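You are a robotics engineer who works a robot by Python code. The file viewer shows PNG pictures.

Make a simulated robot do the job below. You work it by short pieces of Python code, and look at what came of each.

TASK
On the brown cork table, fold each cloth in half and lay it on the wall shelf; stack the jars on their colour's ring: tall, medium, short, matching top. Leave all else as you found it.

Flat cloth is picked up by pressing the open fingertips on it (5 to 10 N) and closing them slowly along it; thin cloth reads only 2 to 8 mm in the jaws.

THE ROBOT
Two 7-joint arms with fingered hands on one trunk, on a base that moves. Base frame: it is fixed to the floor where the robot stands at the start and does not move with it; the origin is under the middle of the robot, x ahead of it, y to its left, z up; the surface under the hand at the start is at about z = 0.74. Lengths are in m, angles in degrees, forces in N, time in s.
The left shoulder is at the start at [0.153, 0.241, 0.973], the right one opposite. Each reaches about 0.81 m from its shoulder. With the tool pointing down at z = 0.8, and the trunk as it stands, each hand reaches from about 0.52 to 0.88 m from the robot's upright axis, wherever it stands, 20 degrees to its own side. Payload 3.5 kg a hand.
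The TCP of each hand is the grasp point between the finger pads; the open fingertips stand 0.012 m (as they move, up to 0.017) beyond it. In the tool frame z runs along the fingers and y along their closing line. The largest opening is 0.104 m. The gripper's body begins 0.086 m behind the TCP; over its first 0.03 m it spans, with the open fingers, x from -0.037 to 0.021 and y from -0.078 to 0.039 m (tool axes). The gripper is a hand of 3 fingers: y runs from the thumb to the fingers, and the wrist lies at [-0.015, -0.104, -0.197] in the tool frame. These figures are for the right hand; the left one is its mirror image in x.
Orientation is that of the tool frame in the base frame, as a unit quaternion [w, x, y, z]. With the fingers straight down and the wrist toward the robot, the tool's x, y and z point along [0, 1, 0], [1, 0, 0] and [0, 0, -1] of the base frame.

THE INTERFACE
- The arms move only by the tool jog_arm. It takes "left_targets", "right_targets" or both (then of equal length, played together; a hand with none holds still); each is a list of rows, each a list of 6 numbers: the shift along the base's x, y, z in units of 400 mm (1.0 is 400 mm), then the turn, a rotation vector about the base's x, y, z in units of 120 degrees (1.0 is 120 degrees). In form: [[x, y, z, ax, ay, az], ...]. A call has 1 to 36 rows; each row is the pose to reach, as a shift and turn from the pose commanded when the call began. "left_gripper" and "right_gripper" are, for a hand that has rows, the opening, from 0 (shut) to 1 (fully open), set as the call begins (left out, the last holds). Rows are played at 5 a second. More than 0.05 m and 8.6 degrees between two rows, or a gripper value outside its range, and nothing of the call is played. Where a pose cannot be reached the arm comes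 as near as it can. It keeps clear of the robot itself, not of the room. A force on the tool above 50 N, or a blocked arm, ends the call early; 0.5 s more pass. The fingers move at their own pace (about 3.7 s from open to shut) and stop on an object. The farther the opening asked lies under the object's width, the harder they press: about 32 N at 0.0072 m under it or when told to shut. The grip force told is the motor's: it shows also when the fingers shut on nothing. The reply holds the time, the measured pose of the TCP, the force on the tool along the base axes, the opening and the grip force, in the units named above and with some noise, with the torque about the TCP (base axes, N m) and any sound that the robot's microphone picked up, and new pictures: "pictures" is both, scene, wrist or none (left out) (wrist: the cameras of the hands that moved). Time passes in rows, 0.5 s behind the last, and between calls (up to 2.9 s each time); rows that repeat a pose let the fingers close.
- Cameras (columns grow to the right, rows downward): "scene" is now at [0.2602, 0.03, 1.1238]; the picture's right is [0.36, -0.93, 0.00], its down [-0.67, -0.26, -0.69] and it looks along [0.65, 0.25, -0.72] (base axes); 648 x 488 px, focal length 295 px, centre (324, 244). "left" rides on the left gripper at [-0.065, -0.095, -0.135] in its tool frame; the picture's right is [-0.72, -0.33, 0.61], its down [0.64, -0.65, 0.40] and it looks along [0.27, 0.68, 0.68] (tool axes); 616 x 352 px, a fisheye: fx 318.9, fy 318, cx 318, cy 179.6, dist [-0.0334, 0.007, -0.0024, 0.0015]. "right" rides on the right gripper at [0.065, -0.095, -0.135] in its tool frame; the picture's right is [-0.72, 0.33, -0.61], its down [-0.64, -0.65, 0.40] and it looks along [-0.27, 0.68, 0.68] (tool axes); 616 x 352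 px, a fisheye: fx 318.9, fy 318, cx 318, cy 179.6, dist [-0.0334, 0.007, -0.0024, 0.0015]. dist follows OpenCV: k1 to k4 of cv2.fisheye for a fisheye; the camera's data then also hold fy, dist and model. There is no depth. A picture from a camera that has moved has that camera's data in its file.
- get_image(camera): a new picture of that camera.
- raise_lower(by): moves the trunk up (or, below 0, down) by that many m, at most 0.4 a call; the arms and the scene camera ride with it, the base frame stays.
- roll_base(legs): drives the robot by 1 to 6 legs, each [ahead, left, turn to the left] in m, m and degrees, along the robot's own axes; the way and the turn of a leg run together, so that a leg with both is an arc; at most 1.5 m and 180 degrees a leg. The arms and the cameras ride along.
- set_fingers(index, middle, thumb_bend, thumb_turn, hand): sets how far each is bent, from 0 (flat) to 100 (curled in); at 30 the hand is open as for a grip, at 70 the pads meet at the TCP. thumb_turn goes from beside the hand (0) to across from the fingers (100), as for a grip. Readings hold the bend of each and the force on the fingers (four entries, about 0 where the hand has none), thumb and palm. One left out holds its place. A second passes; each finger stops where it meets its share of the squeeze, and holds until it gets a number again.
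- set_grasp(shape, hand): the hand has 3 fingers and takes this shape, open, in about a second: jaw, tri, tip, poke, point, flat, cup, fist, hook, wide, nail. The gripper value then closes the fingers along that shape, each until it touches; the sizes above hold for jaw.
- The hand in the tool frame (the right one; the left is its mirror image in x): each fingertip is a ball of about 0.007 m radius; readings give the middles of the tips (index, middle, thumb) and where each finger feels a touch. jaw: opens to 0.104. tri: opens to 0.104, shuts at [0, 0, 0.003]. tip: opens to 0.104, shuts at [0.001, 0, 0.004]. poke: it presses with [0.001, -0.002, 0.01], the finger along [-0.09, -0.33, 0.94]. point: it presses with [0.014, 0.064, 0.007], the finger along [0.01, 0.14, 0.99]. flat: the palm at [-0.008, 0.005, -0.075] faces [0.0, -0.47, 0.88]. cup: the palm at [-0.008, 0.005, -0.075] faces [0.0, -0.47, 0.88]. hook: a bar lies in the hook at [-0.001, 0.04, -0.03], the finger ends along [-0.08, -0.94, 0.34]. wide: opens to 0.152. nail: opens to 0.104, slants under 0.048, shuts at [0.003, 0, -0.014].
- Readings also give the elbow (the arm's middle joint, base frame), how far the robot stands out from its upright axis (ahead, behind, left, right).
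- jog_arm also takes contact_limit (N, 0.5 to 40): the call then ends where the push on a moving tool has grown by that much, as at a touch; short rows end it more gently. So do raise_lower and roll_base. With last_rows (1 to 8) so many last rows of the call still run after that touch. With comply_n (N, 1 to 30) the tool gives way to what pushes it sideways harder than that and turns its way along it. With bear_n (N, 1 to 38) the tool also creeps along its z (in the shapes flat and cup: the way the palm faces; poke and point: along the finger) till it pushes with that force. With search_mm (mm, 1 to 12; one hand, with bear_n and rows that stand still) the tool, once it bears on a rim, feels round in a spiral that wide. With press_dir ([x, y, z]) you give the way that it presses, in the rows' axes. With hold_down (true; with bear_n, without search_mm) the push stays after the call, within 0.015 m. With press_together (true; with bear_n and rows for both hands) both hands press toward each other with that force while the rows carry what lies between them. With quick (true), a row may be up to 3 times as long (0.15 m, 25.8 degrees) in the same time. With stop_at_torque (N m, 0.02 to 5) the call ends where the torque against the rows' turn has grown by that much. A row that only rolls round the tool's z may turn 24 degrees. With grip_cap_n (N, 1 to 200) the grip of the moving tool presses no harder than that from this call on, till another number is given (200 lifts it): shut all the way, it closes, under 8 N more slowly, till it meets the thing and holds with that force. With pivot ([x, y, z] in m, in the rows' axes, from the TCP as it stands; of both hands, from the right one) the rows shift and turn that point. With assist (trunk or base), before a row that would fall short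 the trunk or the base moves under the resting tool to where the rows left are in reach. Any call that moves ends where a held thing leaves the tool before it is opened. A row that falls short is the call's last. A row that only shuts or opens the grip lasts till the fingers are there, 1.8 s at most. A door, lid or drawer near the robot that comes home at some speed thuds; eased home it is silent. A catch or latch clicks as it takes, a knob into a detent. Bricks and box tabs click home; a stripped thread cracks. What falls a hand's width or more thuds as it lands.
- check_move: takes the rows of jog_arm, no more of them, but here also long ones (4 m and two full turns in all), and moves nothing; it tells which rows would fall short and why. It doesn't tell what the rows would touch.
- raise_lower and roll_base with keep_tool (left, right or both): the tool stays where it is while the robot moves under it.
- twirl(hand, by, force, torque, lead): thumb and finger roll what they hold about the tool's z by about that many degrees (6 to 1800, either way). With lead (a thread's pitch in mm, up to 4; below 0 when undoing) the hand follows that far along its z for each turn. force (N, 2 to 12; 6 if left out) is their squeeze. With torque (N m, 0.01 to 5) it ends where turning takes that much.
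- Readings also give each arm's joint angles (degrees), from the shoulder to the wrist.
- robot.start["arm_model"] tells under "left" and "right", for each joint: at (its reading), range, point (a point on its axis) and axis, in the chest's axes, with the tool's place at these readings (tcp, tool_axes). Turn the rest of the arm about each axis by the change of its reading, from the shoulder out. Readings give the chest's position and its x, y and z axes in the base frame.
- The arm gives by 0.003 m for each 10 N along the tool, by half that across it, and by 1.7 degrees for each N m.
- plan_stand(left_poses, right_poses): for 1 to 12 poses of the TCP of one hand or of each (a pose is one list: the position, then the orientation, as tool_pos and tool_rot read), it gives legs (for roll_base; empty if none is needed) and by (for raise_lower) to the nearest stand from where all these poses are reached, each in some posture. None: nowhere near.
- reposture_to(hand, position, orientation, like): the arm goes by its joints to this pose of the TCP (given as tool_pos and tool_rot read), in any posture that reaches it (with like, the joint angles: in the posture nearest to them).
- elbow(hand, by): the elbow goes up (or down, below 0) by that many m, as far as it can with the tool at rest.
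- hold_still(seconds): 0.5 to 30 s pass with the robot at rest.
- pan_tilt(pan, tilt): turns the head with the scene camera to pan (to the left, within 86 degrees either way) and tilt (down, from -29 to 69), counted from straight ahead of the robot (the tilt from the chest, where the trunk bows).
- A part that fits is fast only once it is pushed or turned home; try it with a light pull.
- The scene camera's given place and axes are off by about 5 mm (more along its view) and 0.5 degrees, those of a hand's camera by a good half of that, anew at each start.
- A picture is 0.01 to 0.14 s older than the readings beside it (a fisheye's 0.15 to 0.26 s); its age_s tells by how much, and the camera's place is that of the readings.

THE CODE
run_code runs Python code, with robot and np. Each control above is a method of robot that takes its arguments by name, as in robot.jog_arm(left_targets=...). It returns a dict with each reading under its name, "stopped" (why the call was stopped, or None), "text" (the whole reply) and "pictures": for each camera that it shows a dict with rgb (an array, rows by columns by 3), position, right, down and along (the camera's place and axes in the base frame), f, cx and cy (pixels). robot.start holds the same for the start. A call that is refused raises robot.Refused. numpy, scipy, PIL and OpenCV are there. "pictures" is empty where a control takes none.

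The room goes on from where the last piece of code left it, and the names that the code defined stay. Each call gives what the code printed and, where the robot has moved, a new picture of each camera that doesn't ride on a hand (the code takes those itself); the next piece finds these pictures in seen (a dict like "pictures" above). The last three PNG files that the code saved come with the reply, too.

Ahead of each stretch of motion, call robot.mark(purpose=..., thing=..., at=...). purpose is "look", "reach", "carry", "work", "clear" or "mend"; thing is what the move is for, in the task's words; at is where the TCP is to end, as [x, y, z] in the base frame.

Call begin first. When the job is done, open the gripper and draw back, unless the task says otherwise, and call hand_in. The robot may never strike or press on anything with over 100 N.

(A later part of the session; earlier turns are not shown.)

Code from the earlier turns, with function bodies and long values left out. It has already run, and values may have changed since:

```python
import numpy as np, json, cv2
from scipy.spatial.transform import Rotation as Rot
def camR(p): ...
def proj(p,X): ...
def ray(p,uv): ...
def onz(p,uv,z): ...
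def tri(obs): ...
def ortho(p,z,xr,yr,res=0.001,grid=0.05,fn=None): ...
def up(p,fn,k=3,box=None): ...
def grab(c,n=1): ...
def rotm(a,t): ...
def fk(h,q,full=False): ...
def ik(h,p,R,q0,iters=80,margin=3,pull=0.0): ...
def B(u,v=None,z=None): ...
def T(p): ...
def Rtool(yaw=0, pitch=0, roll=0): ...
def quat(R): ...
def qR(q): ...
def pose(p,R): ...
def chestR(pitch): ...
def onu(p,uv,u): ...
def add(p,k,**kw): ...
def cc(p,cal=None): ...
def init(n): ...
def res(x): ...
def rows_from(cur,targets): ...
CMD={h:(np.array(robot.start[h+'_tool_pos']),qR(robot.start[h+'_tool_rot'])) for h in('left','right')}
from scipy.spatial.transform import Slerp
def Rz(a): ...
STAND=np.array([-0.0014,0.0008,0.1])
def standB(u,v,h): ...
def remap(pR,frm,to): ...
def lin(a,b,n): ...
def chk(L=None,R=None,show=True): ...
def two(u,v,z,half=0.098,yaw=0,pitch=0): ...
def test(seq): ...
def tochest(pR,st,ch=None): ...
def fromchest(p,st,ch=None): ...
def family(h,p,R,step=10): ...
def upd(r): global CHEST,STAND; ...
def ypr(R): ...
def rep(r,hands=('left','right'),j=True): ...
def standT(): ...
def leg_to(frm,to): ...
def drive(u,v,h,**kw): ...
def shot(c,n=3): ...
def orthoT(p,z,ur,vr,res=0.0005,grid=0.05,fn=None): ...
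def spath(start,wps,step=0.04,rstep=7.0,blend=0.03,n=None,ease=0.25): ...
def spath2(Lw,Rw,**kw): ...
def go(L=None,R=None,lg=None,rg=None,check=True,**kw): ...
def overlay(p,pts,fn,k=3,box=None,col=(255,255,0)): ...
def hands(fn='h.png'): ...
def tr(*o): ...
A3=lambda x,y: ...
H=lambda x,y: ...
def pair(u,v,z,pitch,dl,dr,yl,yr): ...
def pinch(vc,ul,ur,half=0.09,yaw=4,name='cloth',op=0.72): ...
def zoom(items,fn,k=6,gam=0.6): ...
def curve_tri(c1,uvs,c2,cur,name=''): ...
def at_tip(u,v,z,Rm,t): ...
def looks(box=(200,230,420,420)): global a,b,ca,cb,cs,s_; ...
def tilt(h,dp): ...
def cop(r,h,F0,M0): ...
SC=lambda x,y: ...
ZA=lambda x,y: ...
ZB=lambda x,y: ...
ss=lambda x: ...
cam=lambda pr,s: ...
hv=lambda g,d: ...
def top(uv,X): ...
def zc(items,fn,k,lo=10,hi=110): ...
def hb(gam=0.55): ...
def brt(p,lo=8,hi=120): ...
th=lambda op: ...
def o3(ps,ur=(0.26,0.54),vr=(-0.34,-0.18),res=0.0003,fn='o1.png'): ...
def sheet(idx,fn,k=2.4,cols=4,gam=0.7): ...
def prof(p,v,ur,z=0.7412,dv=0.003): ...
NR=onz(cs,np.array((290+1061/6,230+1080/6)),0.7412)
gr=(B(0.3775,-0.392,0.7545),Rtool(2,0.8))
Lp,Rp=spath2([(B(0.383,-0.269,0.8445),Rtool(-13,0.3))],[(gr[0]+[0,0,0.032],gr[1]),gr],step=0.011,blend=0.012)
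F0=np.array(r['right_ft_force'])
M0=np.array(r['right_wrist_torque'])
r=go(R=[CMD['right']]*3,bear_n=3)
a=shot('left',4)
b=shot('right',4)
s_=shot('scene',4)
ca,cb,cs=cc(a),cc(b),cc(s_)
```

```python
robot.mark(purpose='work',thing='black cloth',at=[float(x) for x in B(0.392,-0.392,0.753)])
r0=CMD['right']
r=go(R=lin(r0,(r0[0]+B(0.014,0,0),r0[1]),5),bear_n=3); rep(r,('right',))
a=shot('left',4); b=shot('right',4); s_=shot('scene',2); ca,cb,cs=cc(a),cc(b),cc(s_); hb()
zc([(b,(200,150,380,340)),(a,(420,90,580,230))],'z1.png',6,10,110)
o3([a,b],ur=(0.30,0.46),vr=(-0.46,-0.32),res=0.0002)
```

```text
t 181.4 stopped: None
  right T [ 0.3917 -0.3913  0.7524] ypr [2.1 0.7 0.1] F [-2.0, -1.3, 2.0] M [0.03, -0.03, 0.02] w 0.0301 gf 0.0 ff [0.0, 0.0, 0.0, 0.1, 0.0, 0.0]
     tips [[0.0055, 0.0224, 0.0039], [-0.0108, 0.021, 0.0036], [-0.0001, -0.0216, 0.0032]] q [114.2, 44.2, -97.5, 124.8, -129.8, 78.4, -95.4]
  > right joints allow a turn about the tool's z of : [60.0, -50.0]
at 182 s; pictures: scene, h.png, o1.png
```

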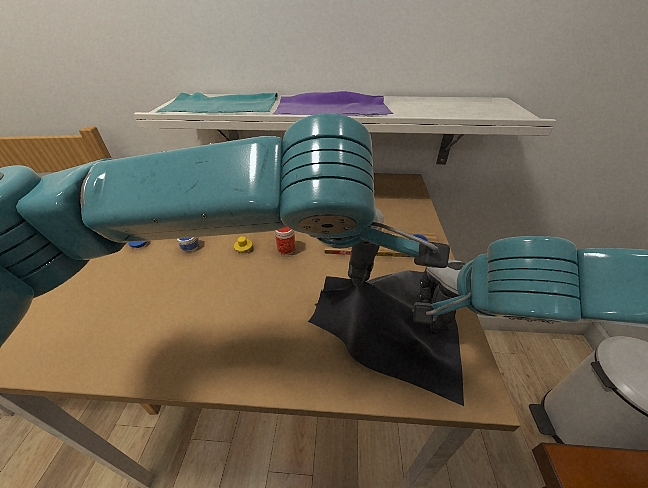

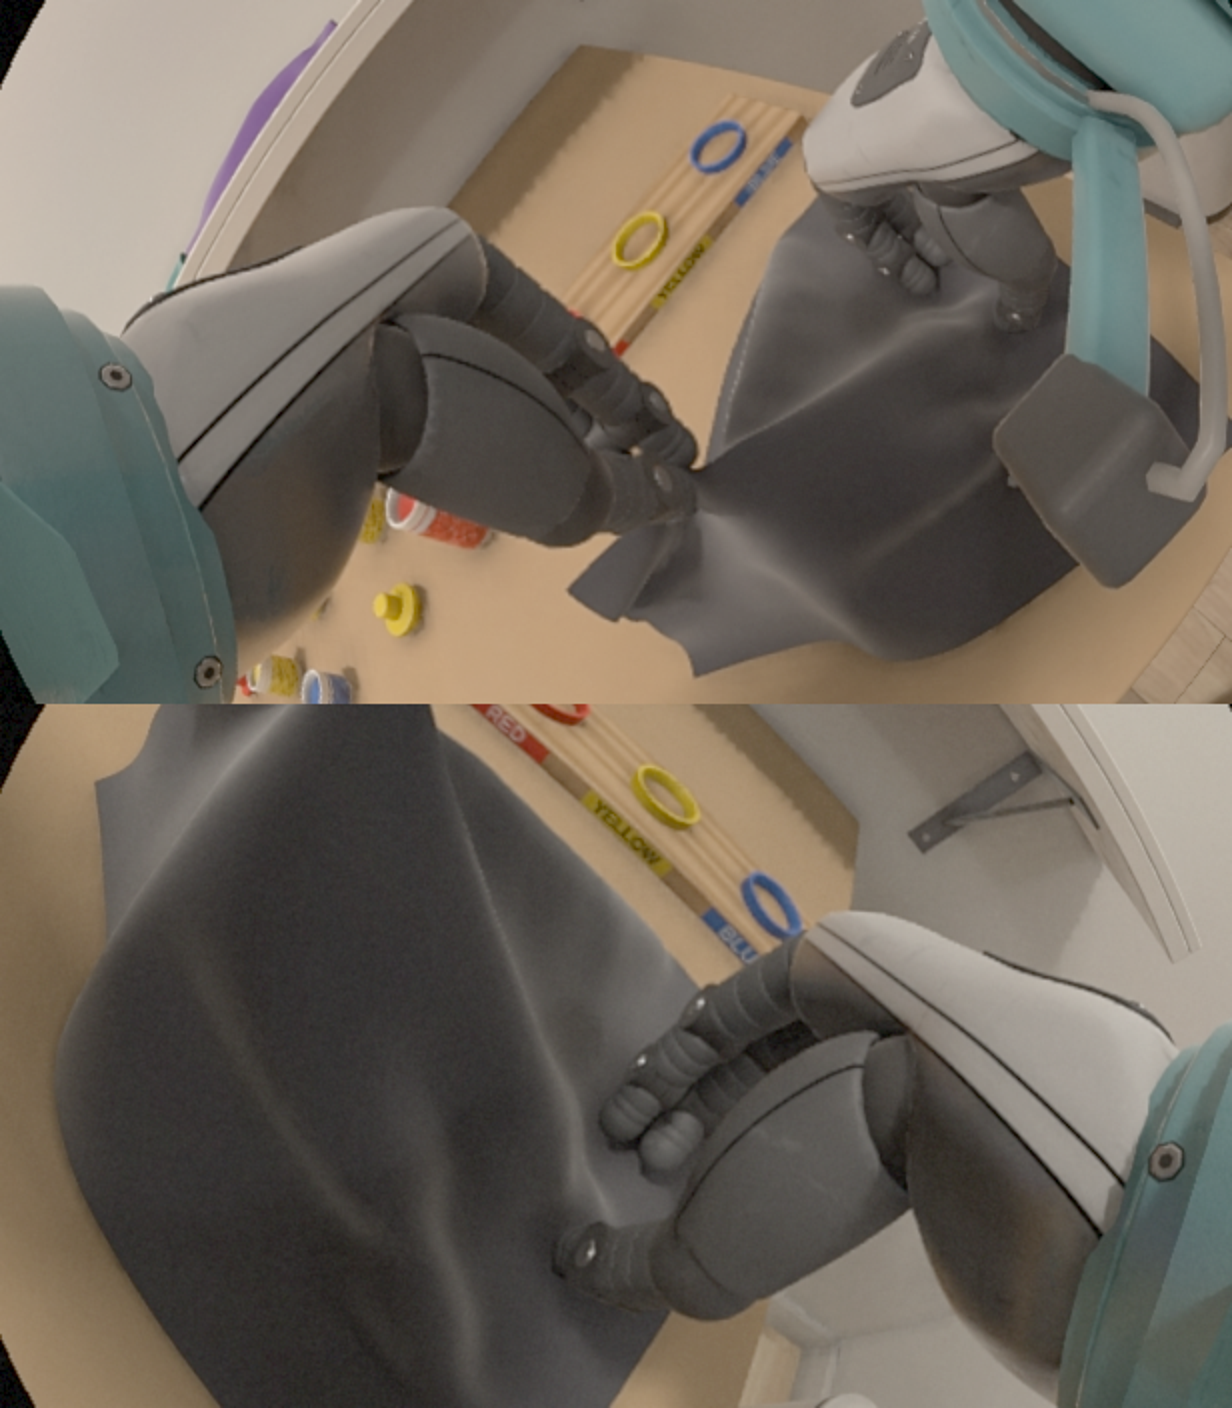

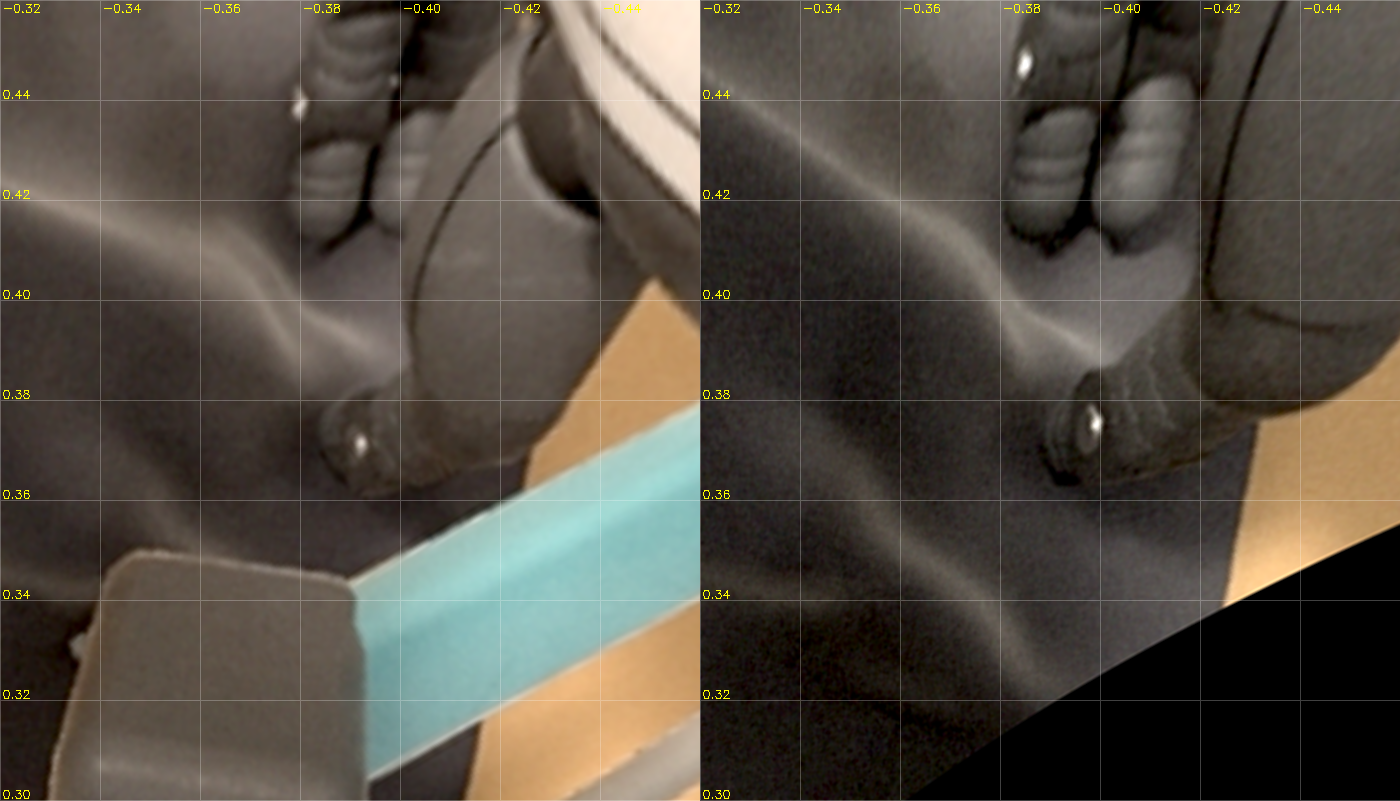

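```python
tg=tilt('right',-0.6)
r=go(R=[tg]*9,rg=0.015,bear_n=3,grip_cap_n=7.5); rep(r,('right',))
a=shot('left',4); b=shot('right',4); ca,cb=cc(a),cc(b)
zc([(b,(200,150,380,340)),(a,(420,90,580,230))],'z1.png',6,10,110)
```

```text
t 183.5 stopped: None
  right T [ 0.3918 -0.3913  0.7521] ypr [2.1 0.3 0.1] F [-1.8, -0.8, 2.0] M [0.05, -0.05, 0.02] w 0.0003 gf 7.6 ff [0.0, 0.0, 0.0, 0.0, 0.1, 0.0]
     tips [[0.0049, -0.0003, 0.0031], [-0.0112, -0.0001, 0.0029], [-0.0007, -0.0129, 0.0029]] q [114.2, 44.1, -97.5, 124.5, -129.3, 78.3, -95.8]
  > left_mean force : [0.12, -0.5, -0.06]
  > right_mean force : [-1.83, -0.4, 2.58]
  > right joints allow a turn about the tool's z of : [60.0, -50.0]
at 184 s; pictures: scene
```

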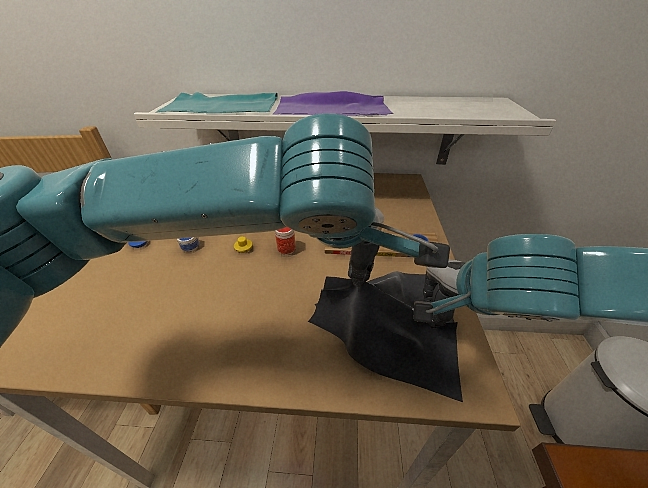

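```python
zc([(b,(200,150,380,340)),(a,(420,90,580,230))],'z1.png',5,10,110)
robot.mark(purpose='work',thing='black cloth',at=[float(x) for x in B(0.388,-0.40,0.785)])
r0=CMD['right']
r=go(R=spath(r0,[(r0[0]+[0,0,0.012],r0[1]),(B(0.389,-0.397,0.787),Rtool(4,0.3))],step=0.008,blend=0.01)); rep(r,('right',))
a=shot('left',4); b=shot('right',4); ca,cb=cc(a),cc(b); hb()
```

```text
t 185.4 stopped: None
  right T [ 0.3887 -0.3973  0.7853] ypr [ 3.5  0.4 -0.4] F [-0.5, -0.1, -0.8] M [0.05, -0.11, -0.02] w 0.0 gf 7.6 ff [0.0, 0.1, 0.0, 0.1, 0.1, 0.0]
     tips [[0.0062, 0.0003, 0.0033], [-0.0111, -0.0011, 0.0036], [0.0003, -0.0129, 0.0014]] q [118.0, 46.0, -94.7, 125.7, -123.7, 79.6, -99.8]
  > right joints allow a turn about the tool's z of : [30.0, -50.0]
at 186 s; pictures: scene, z1.png, h.png
```

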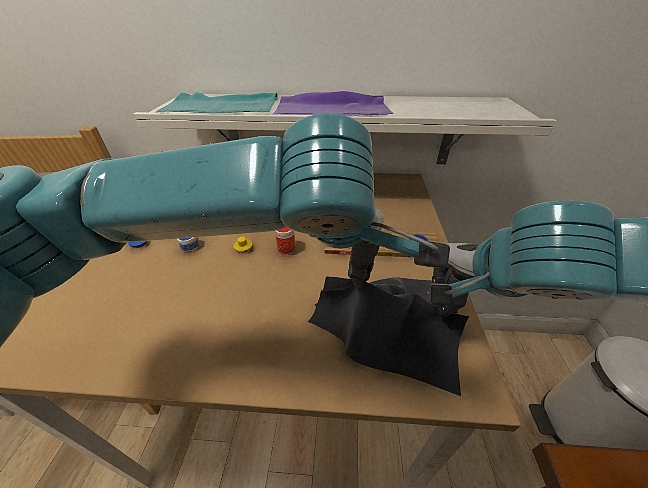

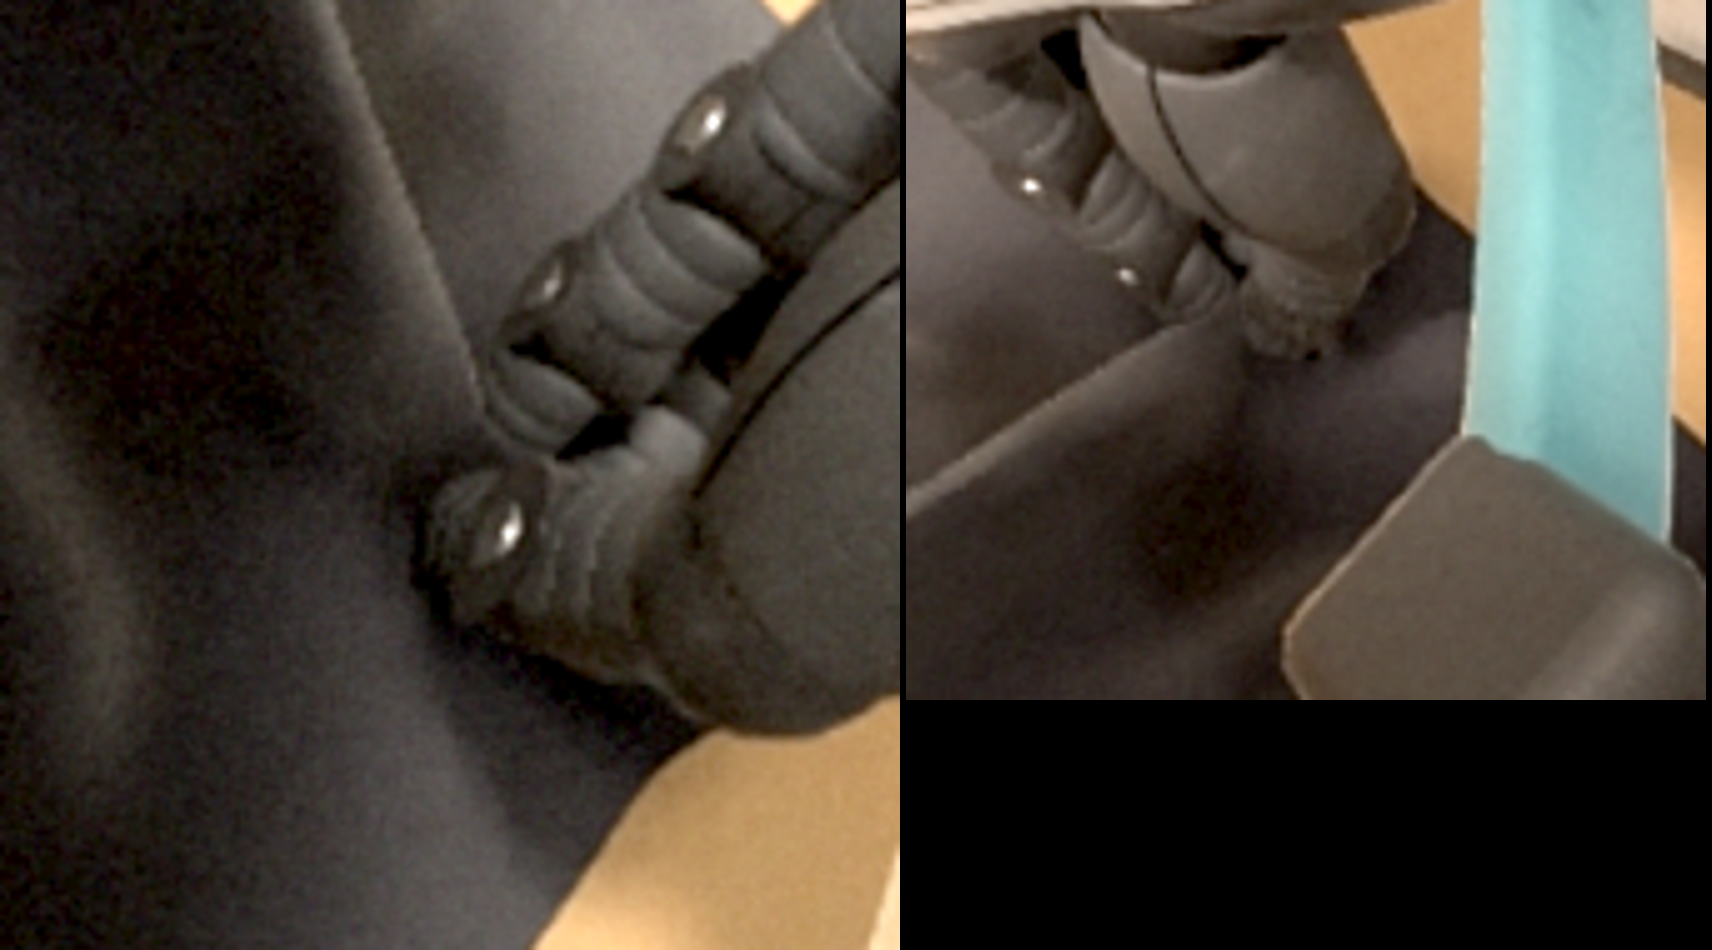

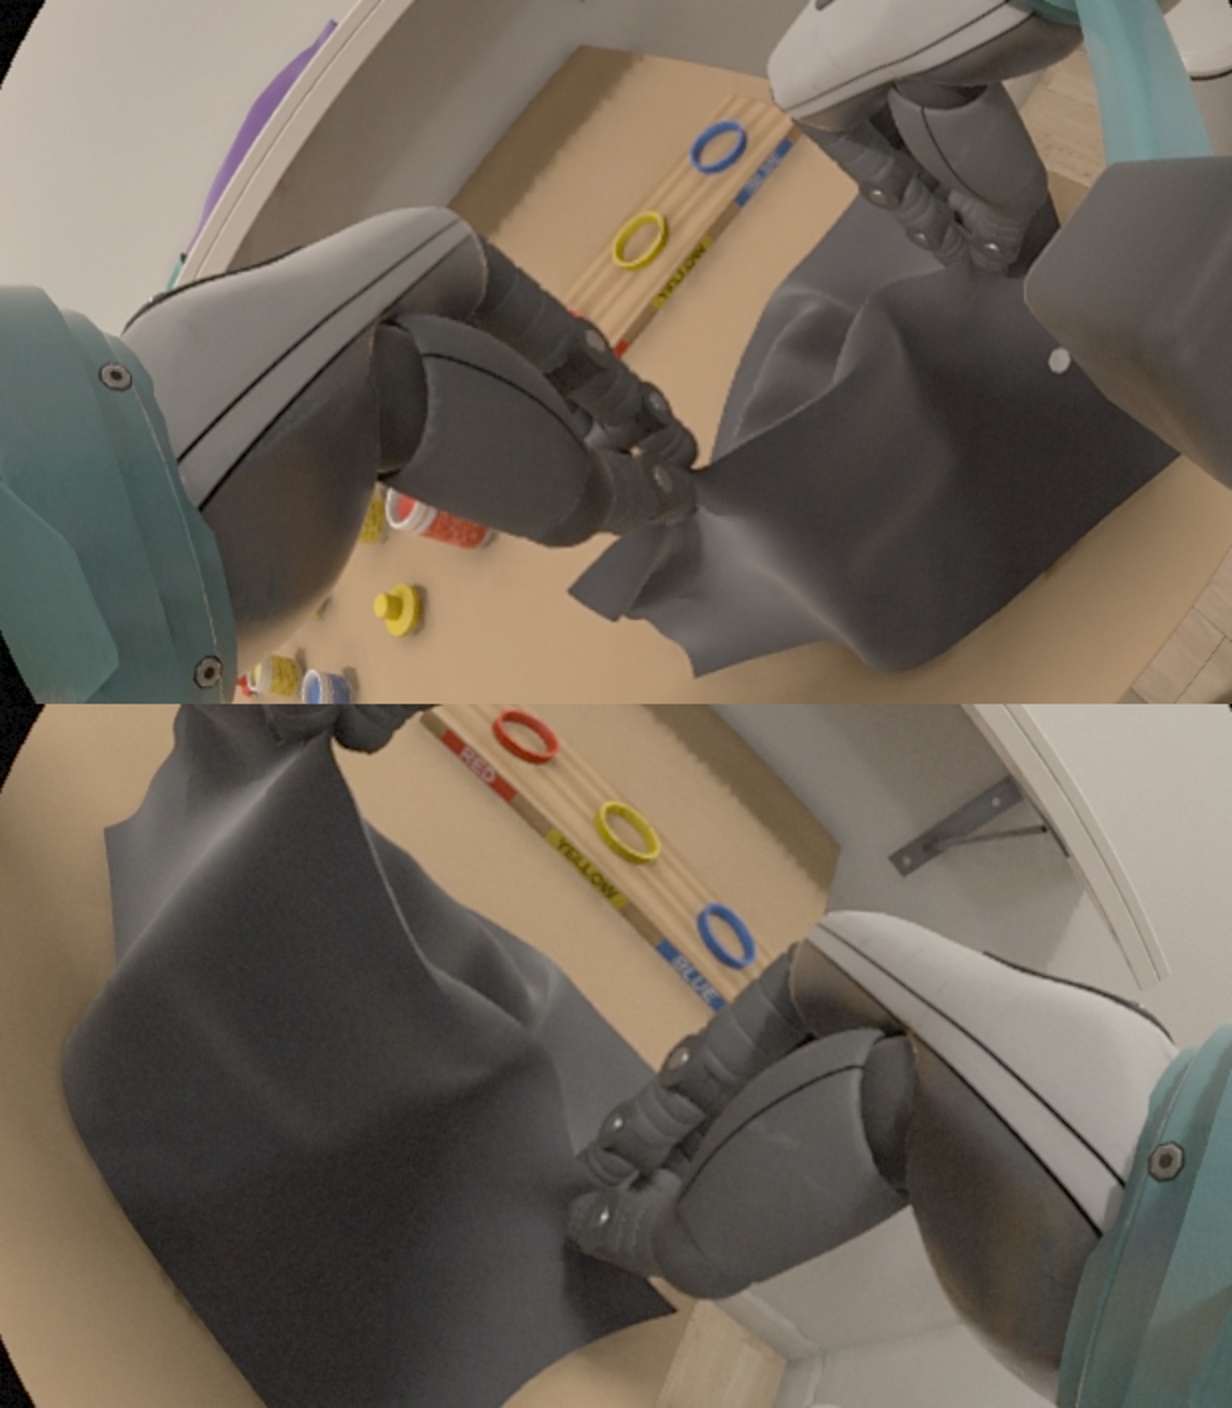

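```python
GB={'dl':(0,0.0795,0),'dr':(0,-0.0795,0),'yl':-13,'yr':4}; vc=-0.474
SK=standB(0.03,-0.25,-10)
def carry_rows(goal,n=22,gfrac=0.45):
    L0_,R0_=CMD['left'],CMD['right']; (pl,Rl_),(pr,Rr_)=goal
    m0=(L0_[0]+R0_[0])/2; m1=(pl+pr)/2; d0=L0_[0]-R0_[0]; d1=pl-pr; Lp=[];Rp=[]
    for x in np.arange(1,n+1)/n:
        f=ss(x); g=ss(x/gfrac)
        dl=np.array([d1[0],d1[1],0]); h=d0*(1-f)+d1*f; h[2]=0; h/=np.linalg.norm(h)
        dz=d0[2]*(1-g); ln=np.linalg.norm(d0)*(1-g)+np.linalg.norm(d1)*g
        d=h*np.sqrt(ln**2-dz**2)+[0,0,dz]; m=m0+(m1-m0)*f; m[2]+=0.5*(d0[2]-dz)*(1-f)
        Lp.append((m+d/2,Slerp([0,1],Rot.from_matrix([L0_[1],Rl_]))(f).as_matrix())); Rp.append((m-d/2,Slerp([0,1],Rot.from_matrix([R0_[1],Rr_]))(f).as_matrix()))
    return Lp,Rp
goal=[remap(x,SK,STAND) for x in pair(0.64,vc,1.05,15,**GB)]
print([np.round(T(g[0]),3) for g in goal],[np.round(ypr(g[1]),1) for g in goal])
Lp,Rp=carry_rows(goal,n=26)
print([round(float(np.linalg.norm(l[0]-r_[0])),3) for l,r_ in zip(Lp,Rp)])
print([round(float(np.linalg.norm(cam(l,-1)-cam(r_,1))),3) for l,r_ in zip(Lp,Rp)])
print([round(float(l[0][2]),3) for l in Lp]); print([round(float(l[0][2]),3) for l in Rp]); c=chk(Lp,Rp)
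```

```text
[array([ 0.45 , -0.279,  1.05 ]), array([ 0.478, -0.435,  1.05 ])] [array([-2.3, 14.6,  3.3]), array([14.2, 15. , -1. ])]
[0.142, 0.143, 0.145, 0.146, 0.149, 0.151, 0.153, 0.155, 0.157, 0.158, 0.159, 0.159, 0.159, 0.159, 0.159, 0.159, 0.159, 0.159, 0.159, 0.159, 0.159, 0.159, 0.159, 0.159, 0.159, 0.159]
[0.066, 0.065, 0.062, 0.06, 0.058, 0.056, 0.056, 0.057, 0.057, 0.059, 0.059, 0.059, 0.059, 0.059, 0.059, 0.059, 0.059, 0.059, 0.059, 0.059, 0.059, 0.059, 0.059, 0.059, 0.059, 0.059]
[0.845, 0.848, 0.853, 0.859, 0.866, 0.874, 0.883, 0.892, 0.902, 0.913, 0.924, 0.935, 0.947, 0.959, 0.971, 0.982, 0.993, 1.004, 1.013, 1.022, 1.03, 1.037, 1.042, 1.047, 1.049, 1.05]
[0.788, 0.794, 0.803, 0.816, 0.83, 0.846, 0.862, 0.878, 0.894, 0.909, 0.923, 0.935, 0.947, 0.959, 0.971, 0.982, 0.993, 1.004, 1.013, 1.022, 1.03, 1.037, 1.042, 1.047, 1.049, 1.05]
every row is in reach
at 186 s; pictures: scene
```

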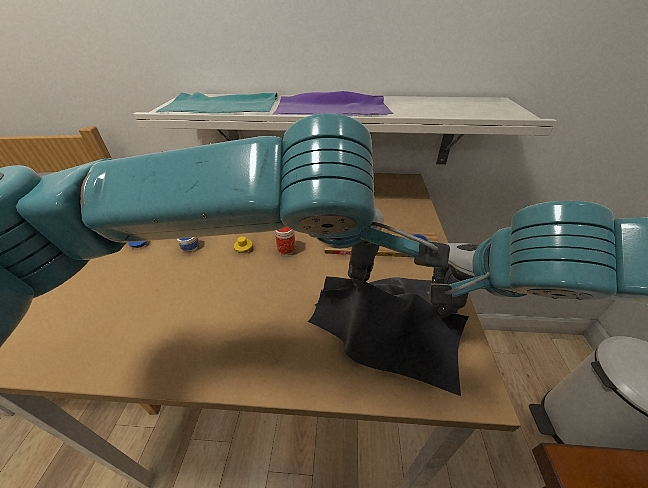

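```python
robot.mark(purpose='carry',thing='black cloth',at=[float(x) for x in B(0.845,vc,0.975)])
r=go(Lp,Rp); rep(r)
a=shot('left',4); b=shot('right',4); s_=shot('scene',4); ca,cb,cs=cc(a),cc(b),cc(s_); hb()
zoom([(s_,(300,60,560,260))],'z1.png',k=7,gam=0.5)
```

```text
t 191.2 stopped: None
  left T [ 0.4493 -0.2793  1.0504] ypr [-2.8 14.4  3.2] F [1.2, -1.1, 0.8] M [-0.01, 0.16, -0.01] w 0.0 gf 7.5 ff [0.1, 0.0, 0.0, 0.0, 0.0, 0.1]
     tips [[-0.0065, 0.0039, 0.0045], [0.0107, 0.0033, 0.0029], [0.0007, -0.0069, 0.0045]] q [137.6, 4.4, -74.6, 80.4, 62.3, -97.3, 66.3]
  right T [ 0.4785 -0.4354  1.05  ] ypr [14.4 14.6 -1.1] F [-0.9, 0.9, -1.1] M [0.13, -0.11, -0.05] w 0.0 gf 7.3 ff [0.0, 0.0, 0.0, 0.0, 0.0, 0.0]
     tips [[0.0062, 0.0003, 0.0033], [-0.0115, -0.0011, 0.0024], [-0.0005, -0.0127, 0.0017]] q [137.5, 44.2, -78.2, 95.3, -101.4, 77.5, -140.9]
  > left joints allow a turn about the tool's z of : [100.0, -60.0]
  > right joints allow a turn about the tool's z of : [120.0, -20.0]
at 191 s; pictures: scene, h.png, z1.png
```

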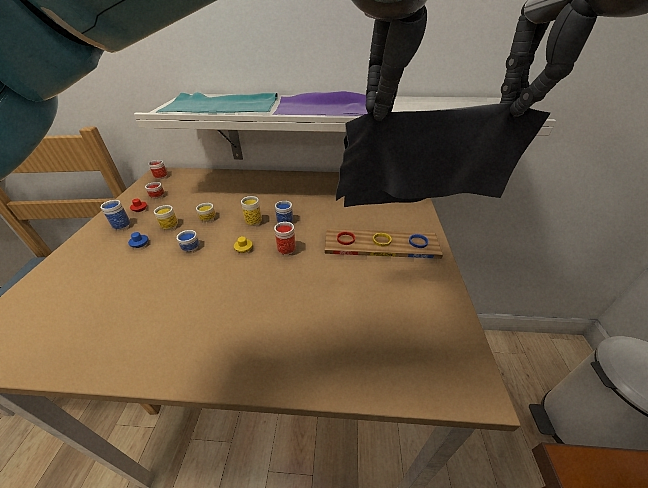

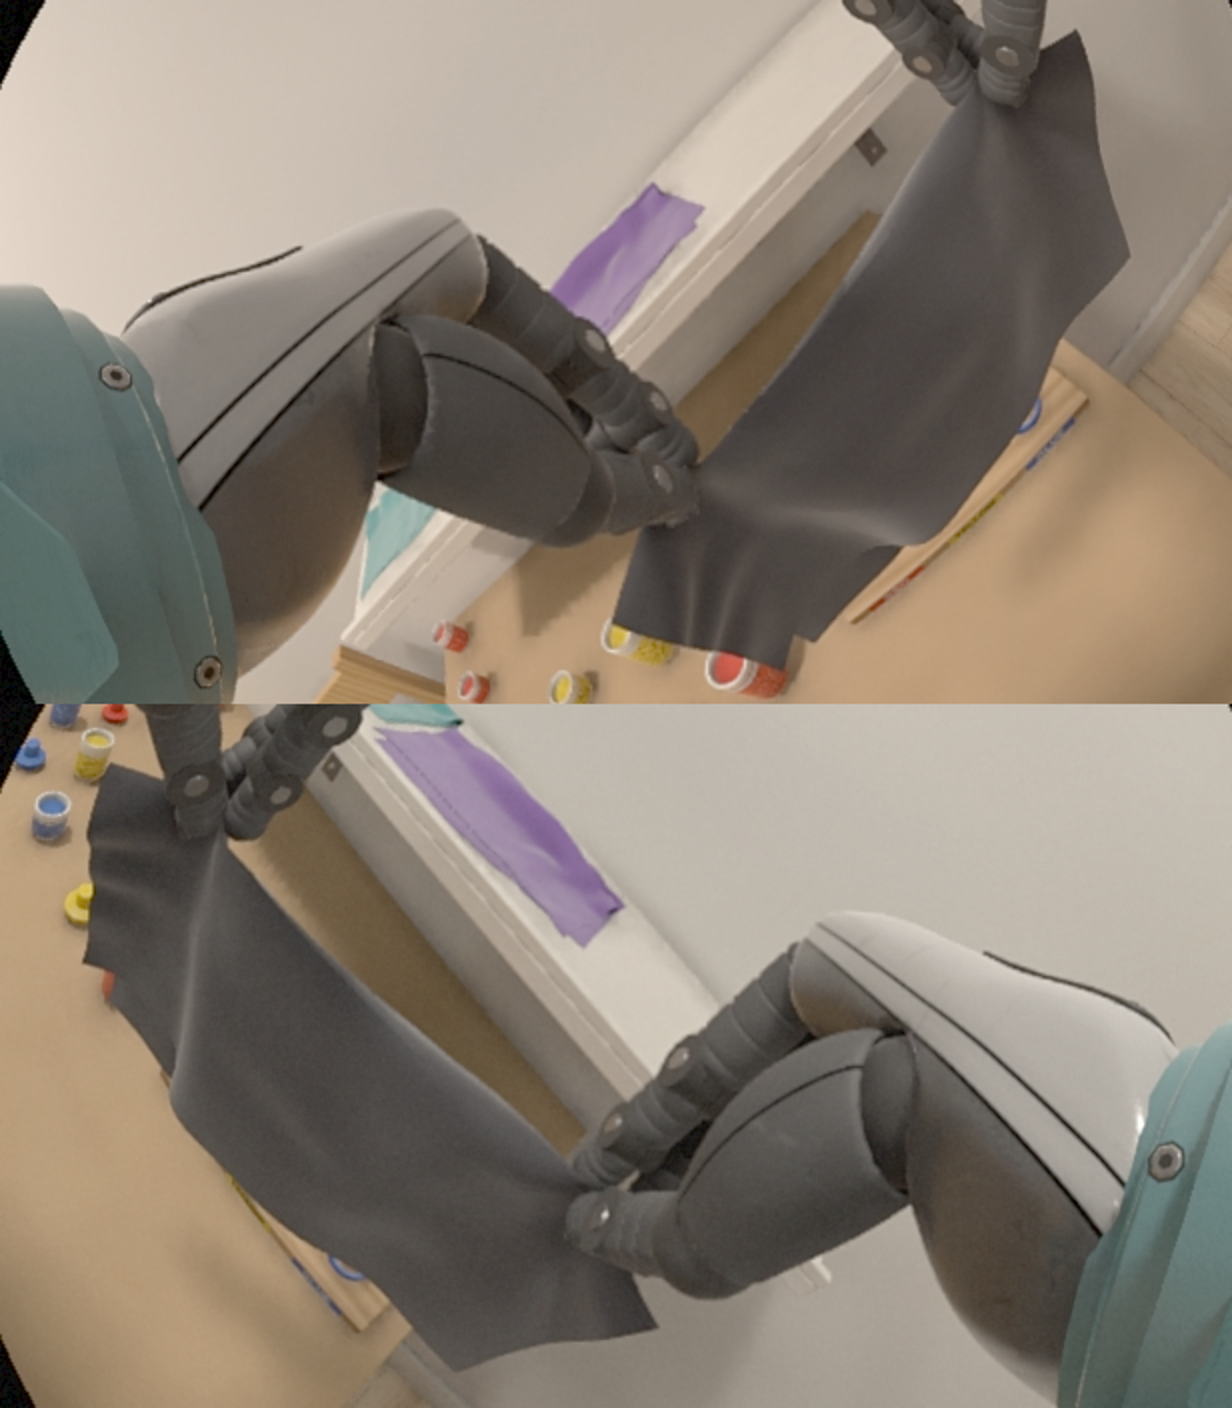

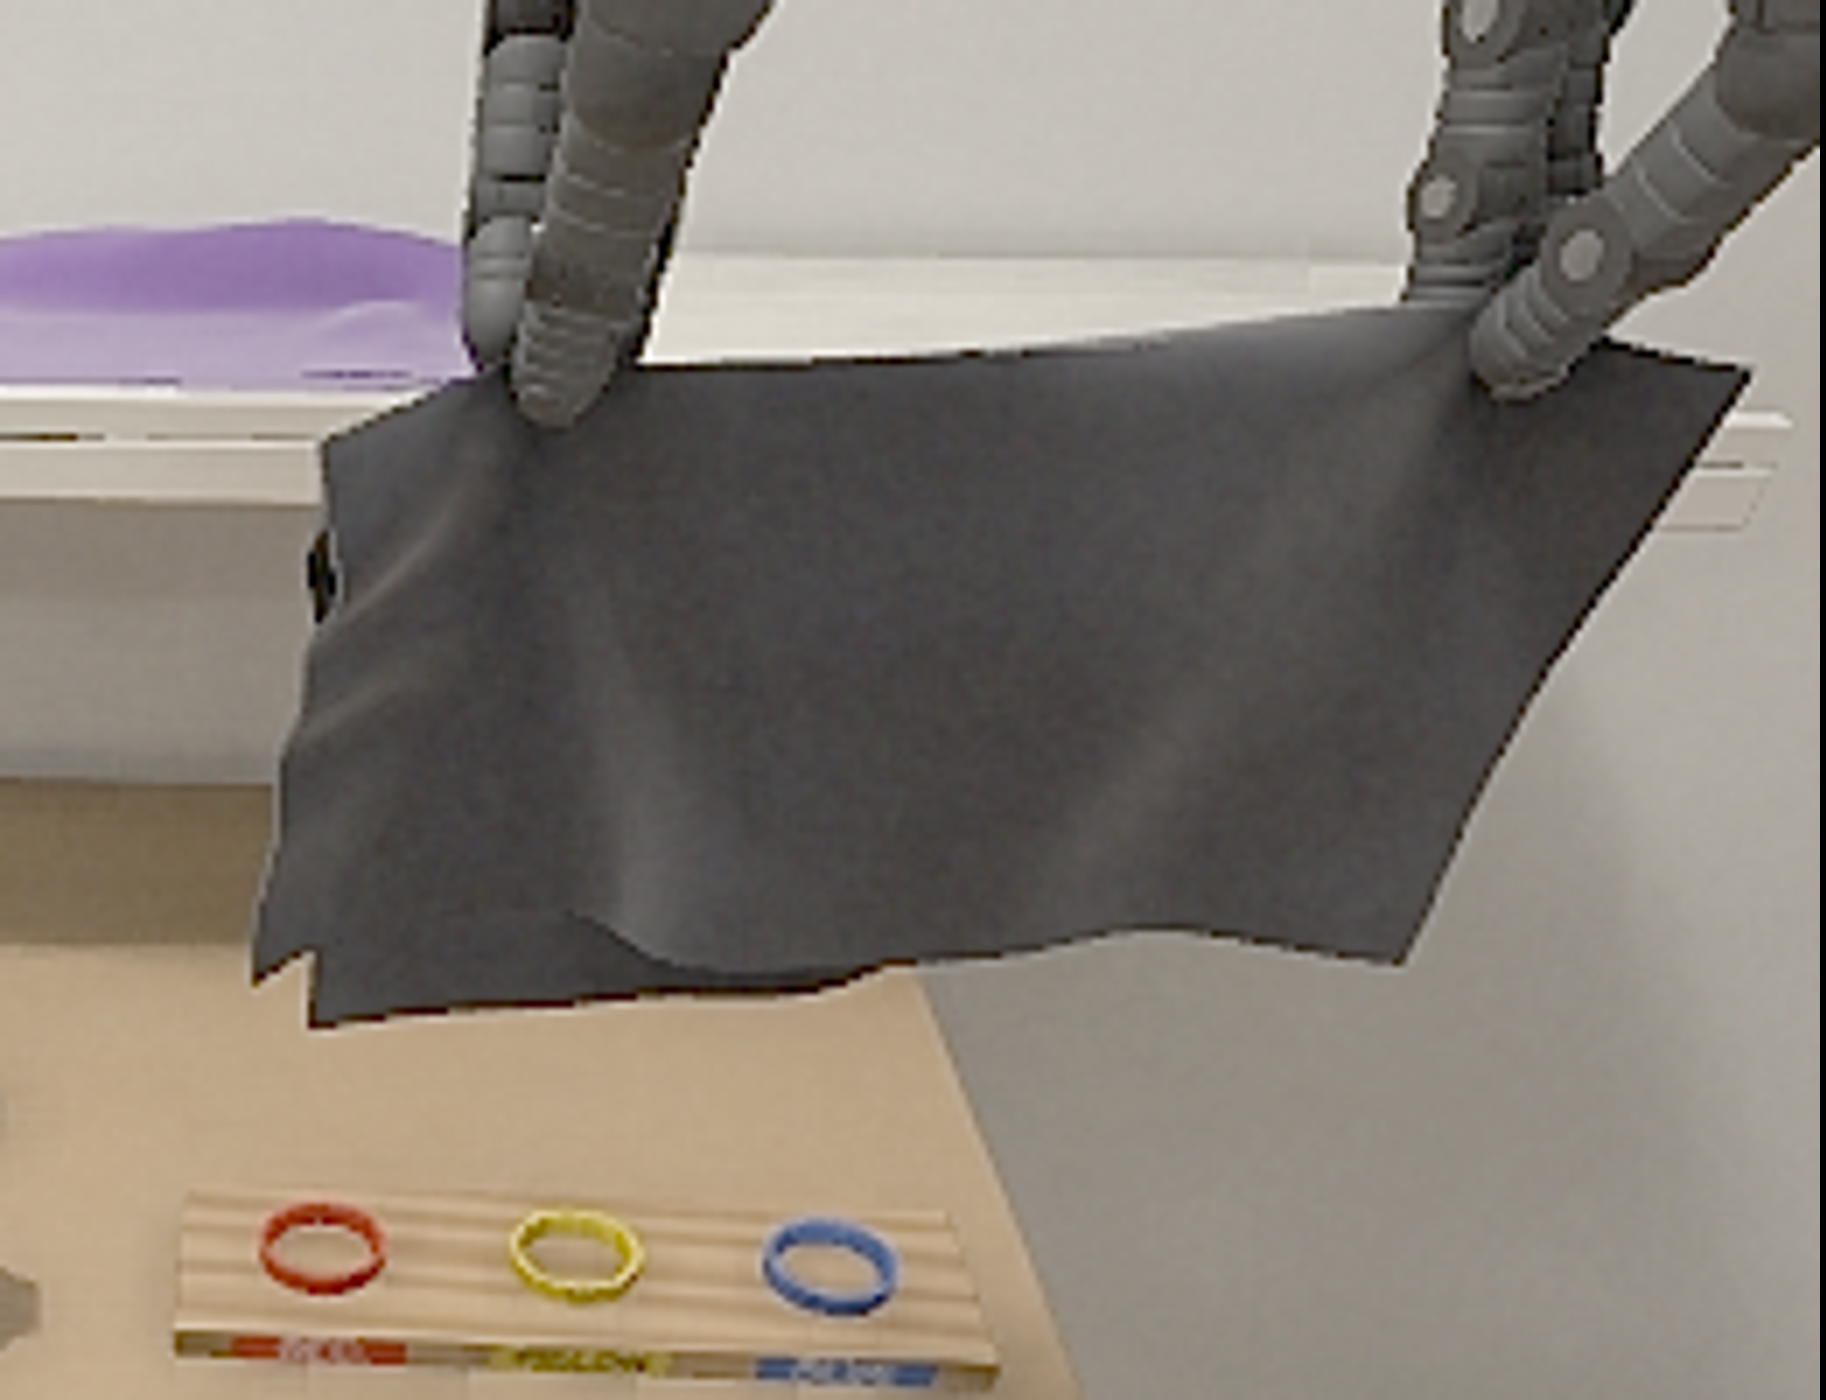

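```python
S7=lambda x,y:(300+x/7,60+y/7)
for nm,o in (('NL',[(cs,S7(252,990)),(ca,(391.5,334.5)),(cb,(41.5,129))]),('FL',[(cs,S7(311,1028)),(ca,(407.5,321)),(cb,(54.5,148.5))]),
             ('NR',[(cs,S7(1403,966)),(ca,(565,128)),(cb,(229,334))]),('foldL',[(cs,S7(324,443)),(ca,(306.5,311.5)),(cb,(55.5,29.5))]),('foldR',[(cs,S7(1750,371)),(ca,(538,15)),(cb,(329,312))])):
    print(nm,end=' '); tr(*o)
```

```text
NL [ 0.442  -0.2293  0.9275] [array([-0.8, -0.6]), array([3. , 0.2]), array([ 0.5, -1.5])]
FL [ 0.4533 -0.2416  0.9111] [array([-0.5, -0.1]), array([ 3.1, -0.5]), array([ 0.2, -2.5])]
NR [ 0.4775 -0.4667  0.9193] [array([-0.1,  0.5]), array([ 1.6, -1.4]), array([-0.8, -2.3])]
foldL [ 0.4261 -0.2391  1.0378] [array([-0.9, -0.8]), array([ 4. , -0.6]), array([-0.1, -1.6])]
foldR [ 0.4622 -0.472   1.0405] [array([0.3, 0.6]), array([ 1.7, -0.7]), array([-0.2, -3.3])]
at 191 s; pictures: none, as the robot has not moved
```

```python
GB={'dl':(0,0.078,0),'dr':(0,-0.078,0),'yl':-13,'yr':4}; vc=-0.48
c=test([(SK,pair(0.75,vc,1.05,18,**GB),3),(SK,pair(0.858,vc,0.974,27,**GB),5),(SK,pair(0.869,vc,0.979,27,**GB),2)])
if 'every row' in c['text']:
    l0,r0=CMD['left'],CMD['right']; d=(l0[0]-r0[0]); d/=np.linalg.norm(d)
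    r=go([(l0[0]-d*0.0015,l0[1])],[(r0[0]+d*0.0015,r0[1])]); rep(r,j=False)
    r=drive(0.03,-0.25,-10); rep(r,j=False)
    a=shot('left',2); b=shot('right',2); s_=shot('scene',4); ca,cb,cs=cc(a),cc(b),cc(s_); hb(); SK1=s_
```

```text
every row is in reach
t 191.9 stopped: None
  left T [ 0.4495 -0.2803  1.0502] ypr [-2.8 14.4  3.2] F [1.4, -0.7, 0.9] M [-0.02, 0.17, -0.01] w 0.0 gf 7.7 ff [0.0, 0.0, 0.1, 0.0, 0.0, 0.0]
  right T [ 0.4784 -0.4342  1.0499] ypr [14.4 14.6 -1.1] F [-0.9, 0.3, -0.7] M [0.11, -0.11, -0.06] w 0.0 gf 7.5 ff [0.0, 0.0, 0.0, 0.0, 0.0, 0.0]
  > left joints allow a turn about the tool's z of : [100.0, -60.0]
  > right joints allow a turn about the tool's z of : [120.0, -20.0]
stand [  0.0251  -0.2564 -10.4   ] t 194.5 None
t 194.5 stopped: None
  left T [ 0.6385 -0.3968  1.05  ] ypr [-12.6  14.7   3.2] F [1.1, -0.2, 0.8] M [0.0, 0.21, -0.03] w 0.0 gf 7.6 ff [0.0, 0.0, 0.0, 0.1, 0.1, 0.1]
  right T [ 0.6393 -0.5526  1.0499] ypr [ 4.1 14.6 -1.1] F [-0.4, 0.1, -0.8] M [0.11, -0.11, -0.01] w 0.0 gf 7.2 ff [0.0, 0.0, 0.0, 0.1, 0.1, 0.0]
at 196 s; pictures: scene, h.png
```

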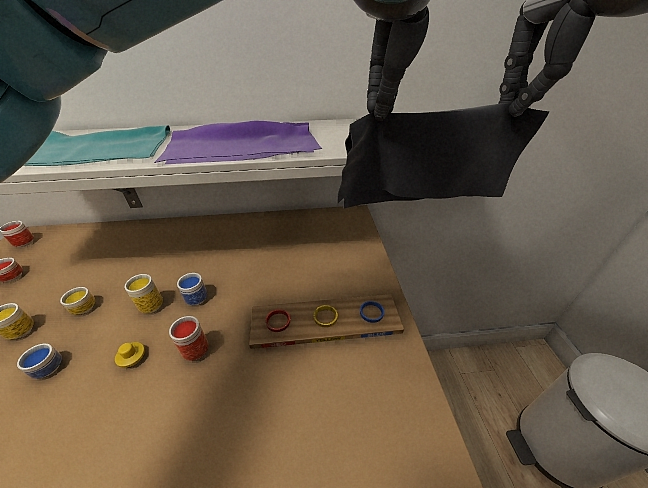

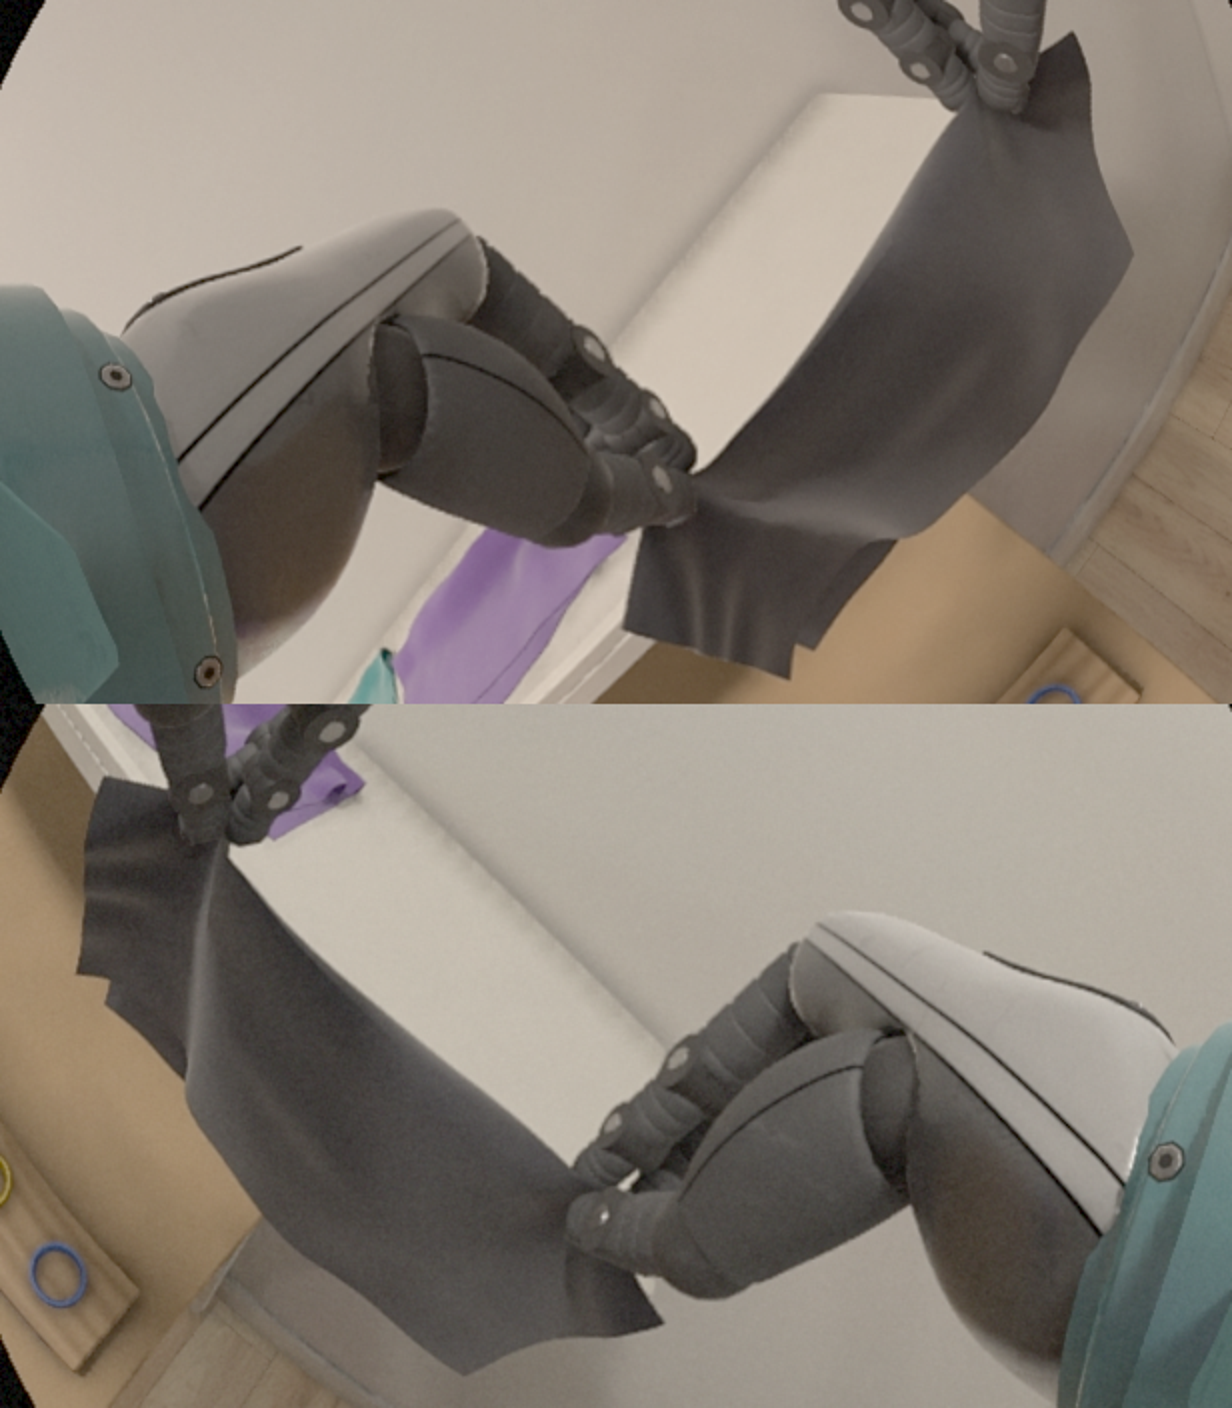

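```python
W=[pair(u,vc,z,p,**GB) for u,z,p in((0.762,1.055,18),(0.832,1.017,23),(0.860,0.974,27))]
Lp,Rp=spath2([w[0] for w in W],[w[1] for w in W],step=0.015)
print(len(Lp))
r=go(Lp,Rp); rep(r,j=False)
a=shot('left',3); b=shot('right',3); s_=shot('scene',4); ca,cb,cs=cc(a),cc(b),cc(s_); hb()
zoom([(s_,(290,50,560,190))],'z1.png',k=7,gam=0.6)
```

```text
23
t 200.6 stopped: None
  left T [ 0.86   -0.4021  0.9743] ypr [-11.8  26.2   5.9] F [1.2, 0.3, 1.7] M [-0.02, 0.32, -0.08] w 0.0 gf 7.6 ff [0.0, 0.1, 0.0, 0.1, 0.0, 0.0]
  right T [ 0.8603 -0.5574  0.9741] ypr [ 3.8 26.6 -1.8] F [-0.9, -1.0, 0.4] M [0.13, -0.05, 0.04] w 0.0 gf 6.8 ff [0.0, 0.1, 0.0, 0.0, 0.0, 0.0]
  > left joints allow a turn about the tool's z of : [20.0, -10.0]
  > right joints allow a turn about the tool's z of : [50.0, 0.0]
at 201 s; pictures: scene, h.png, z1.png
```

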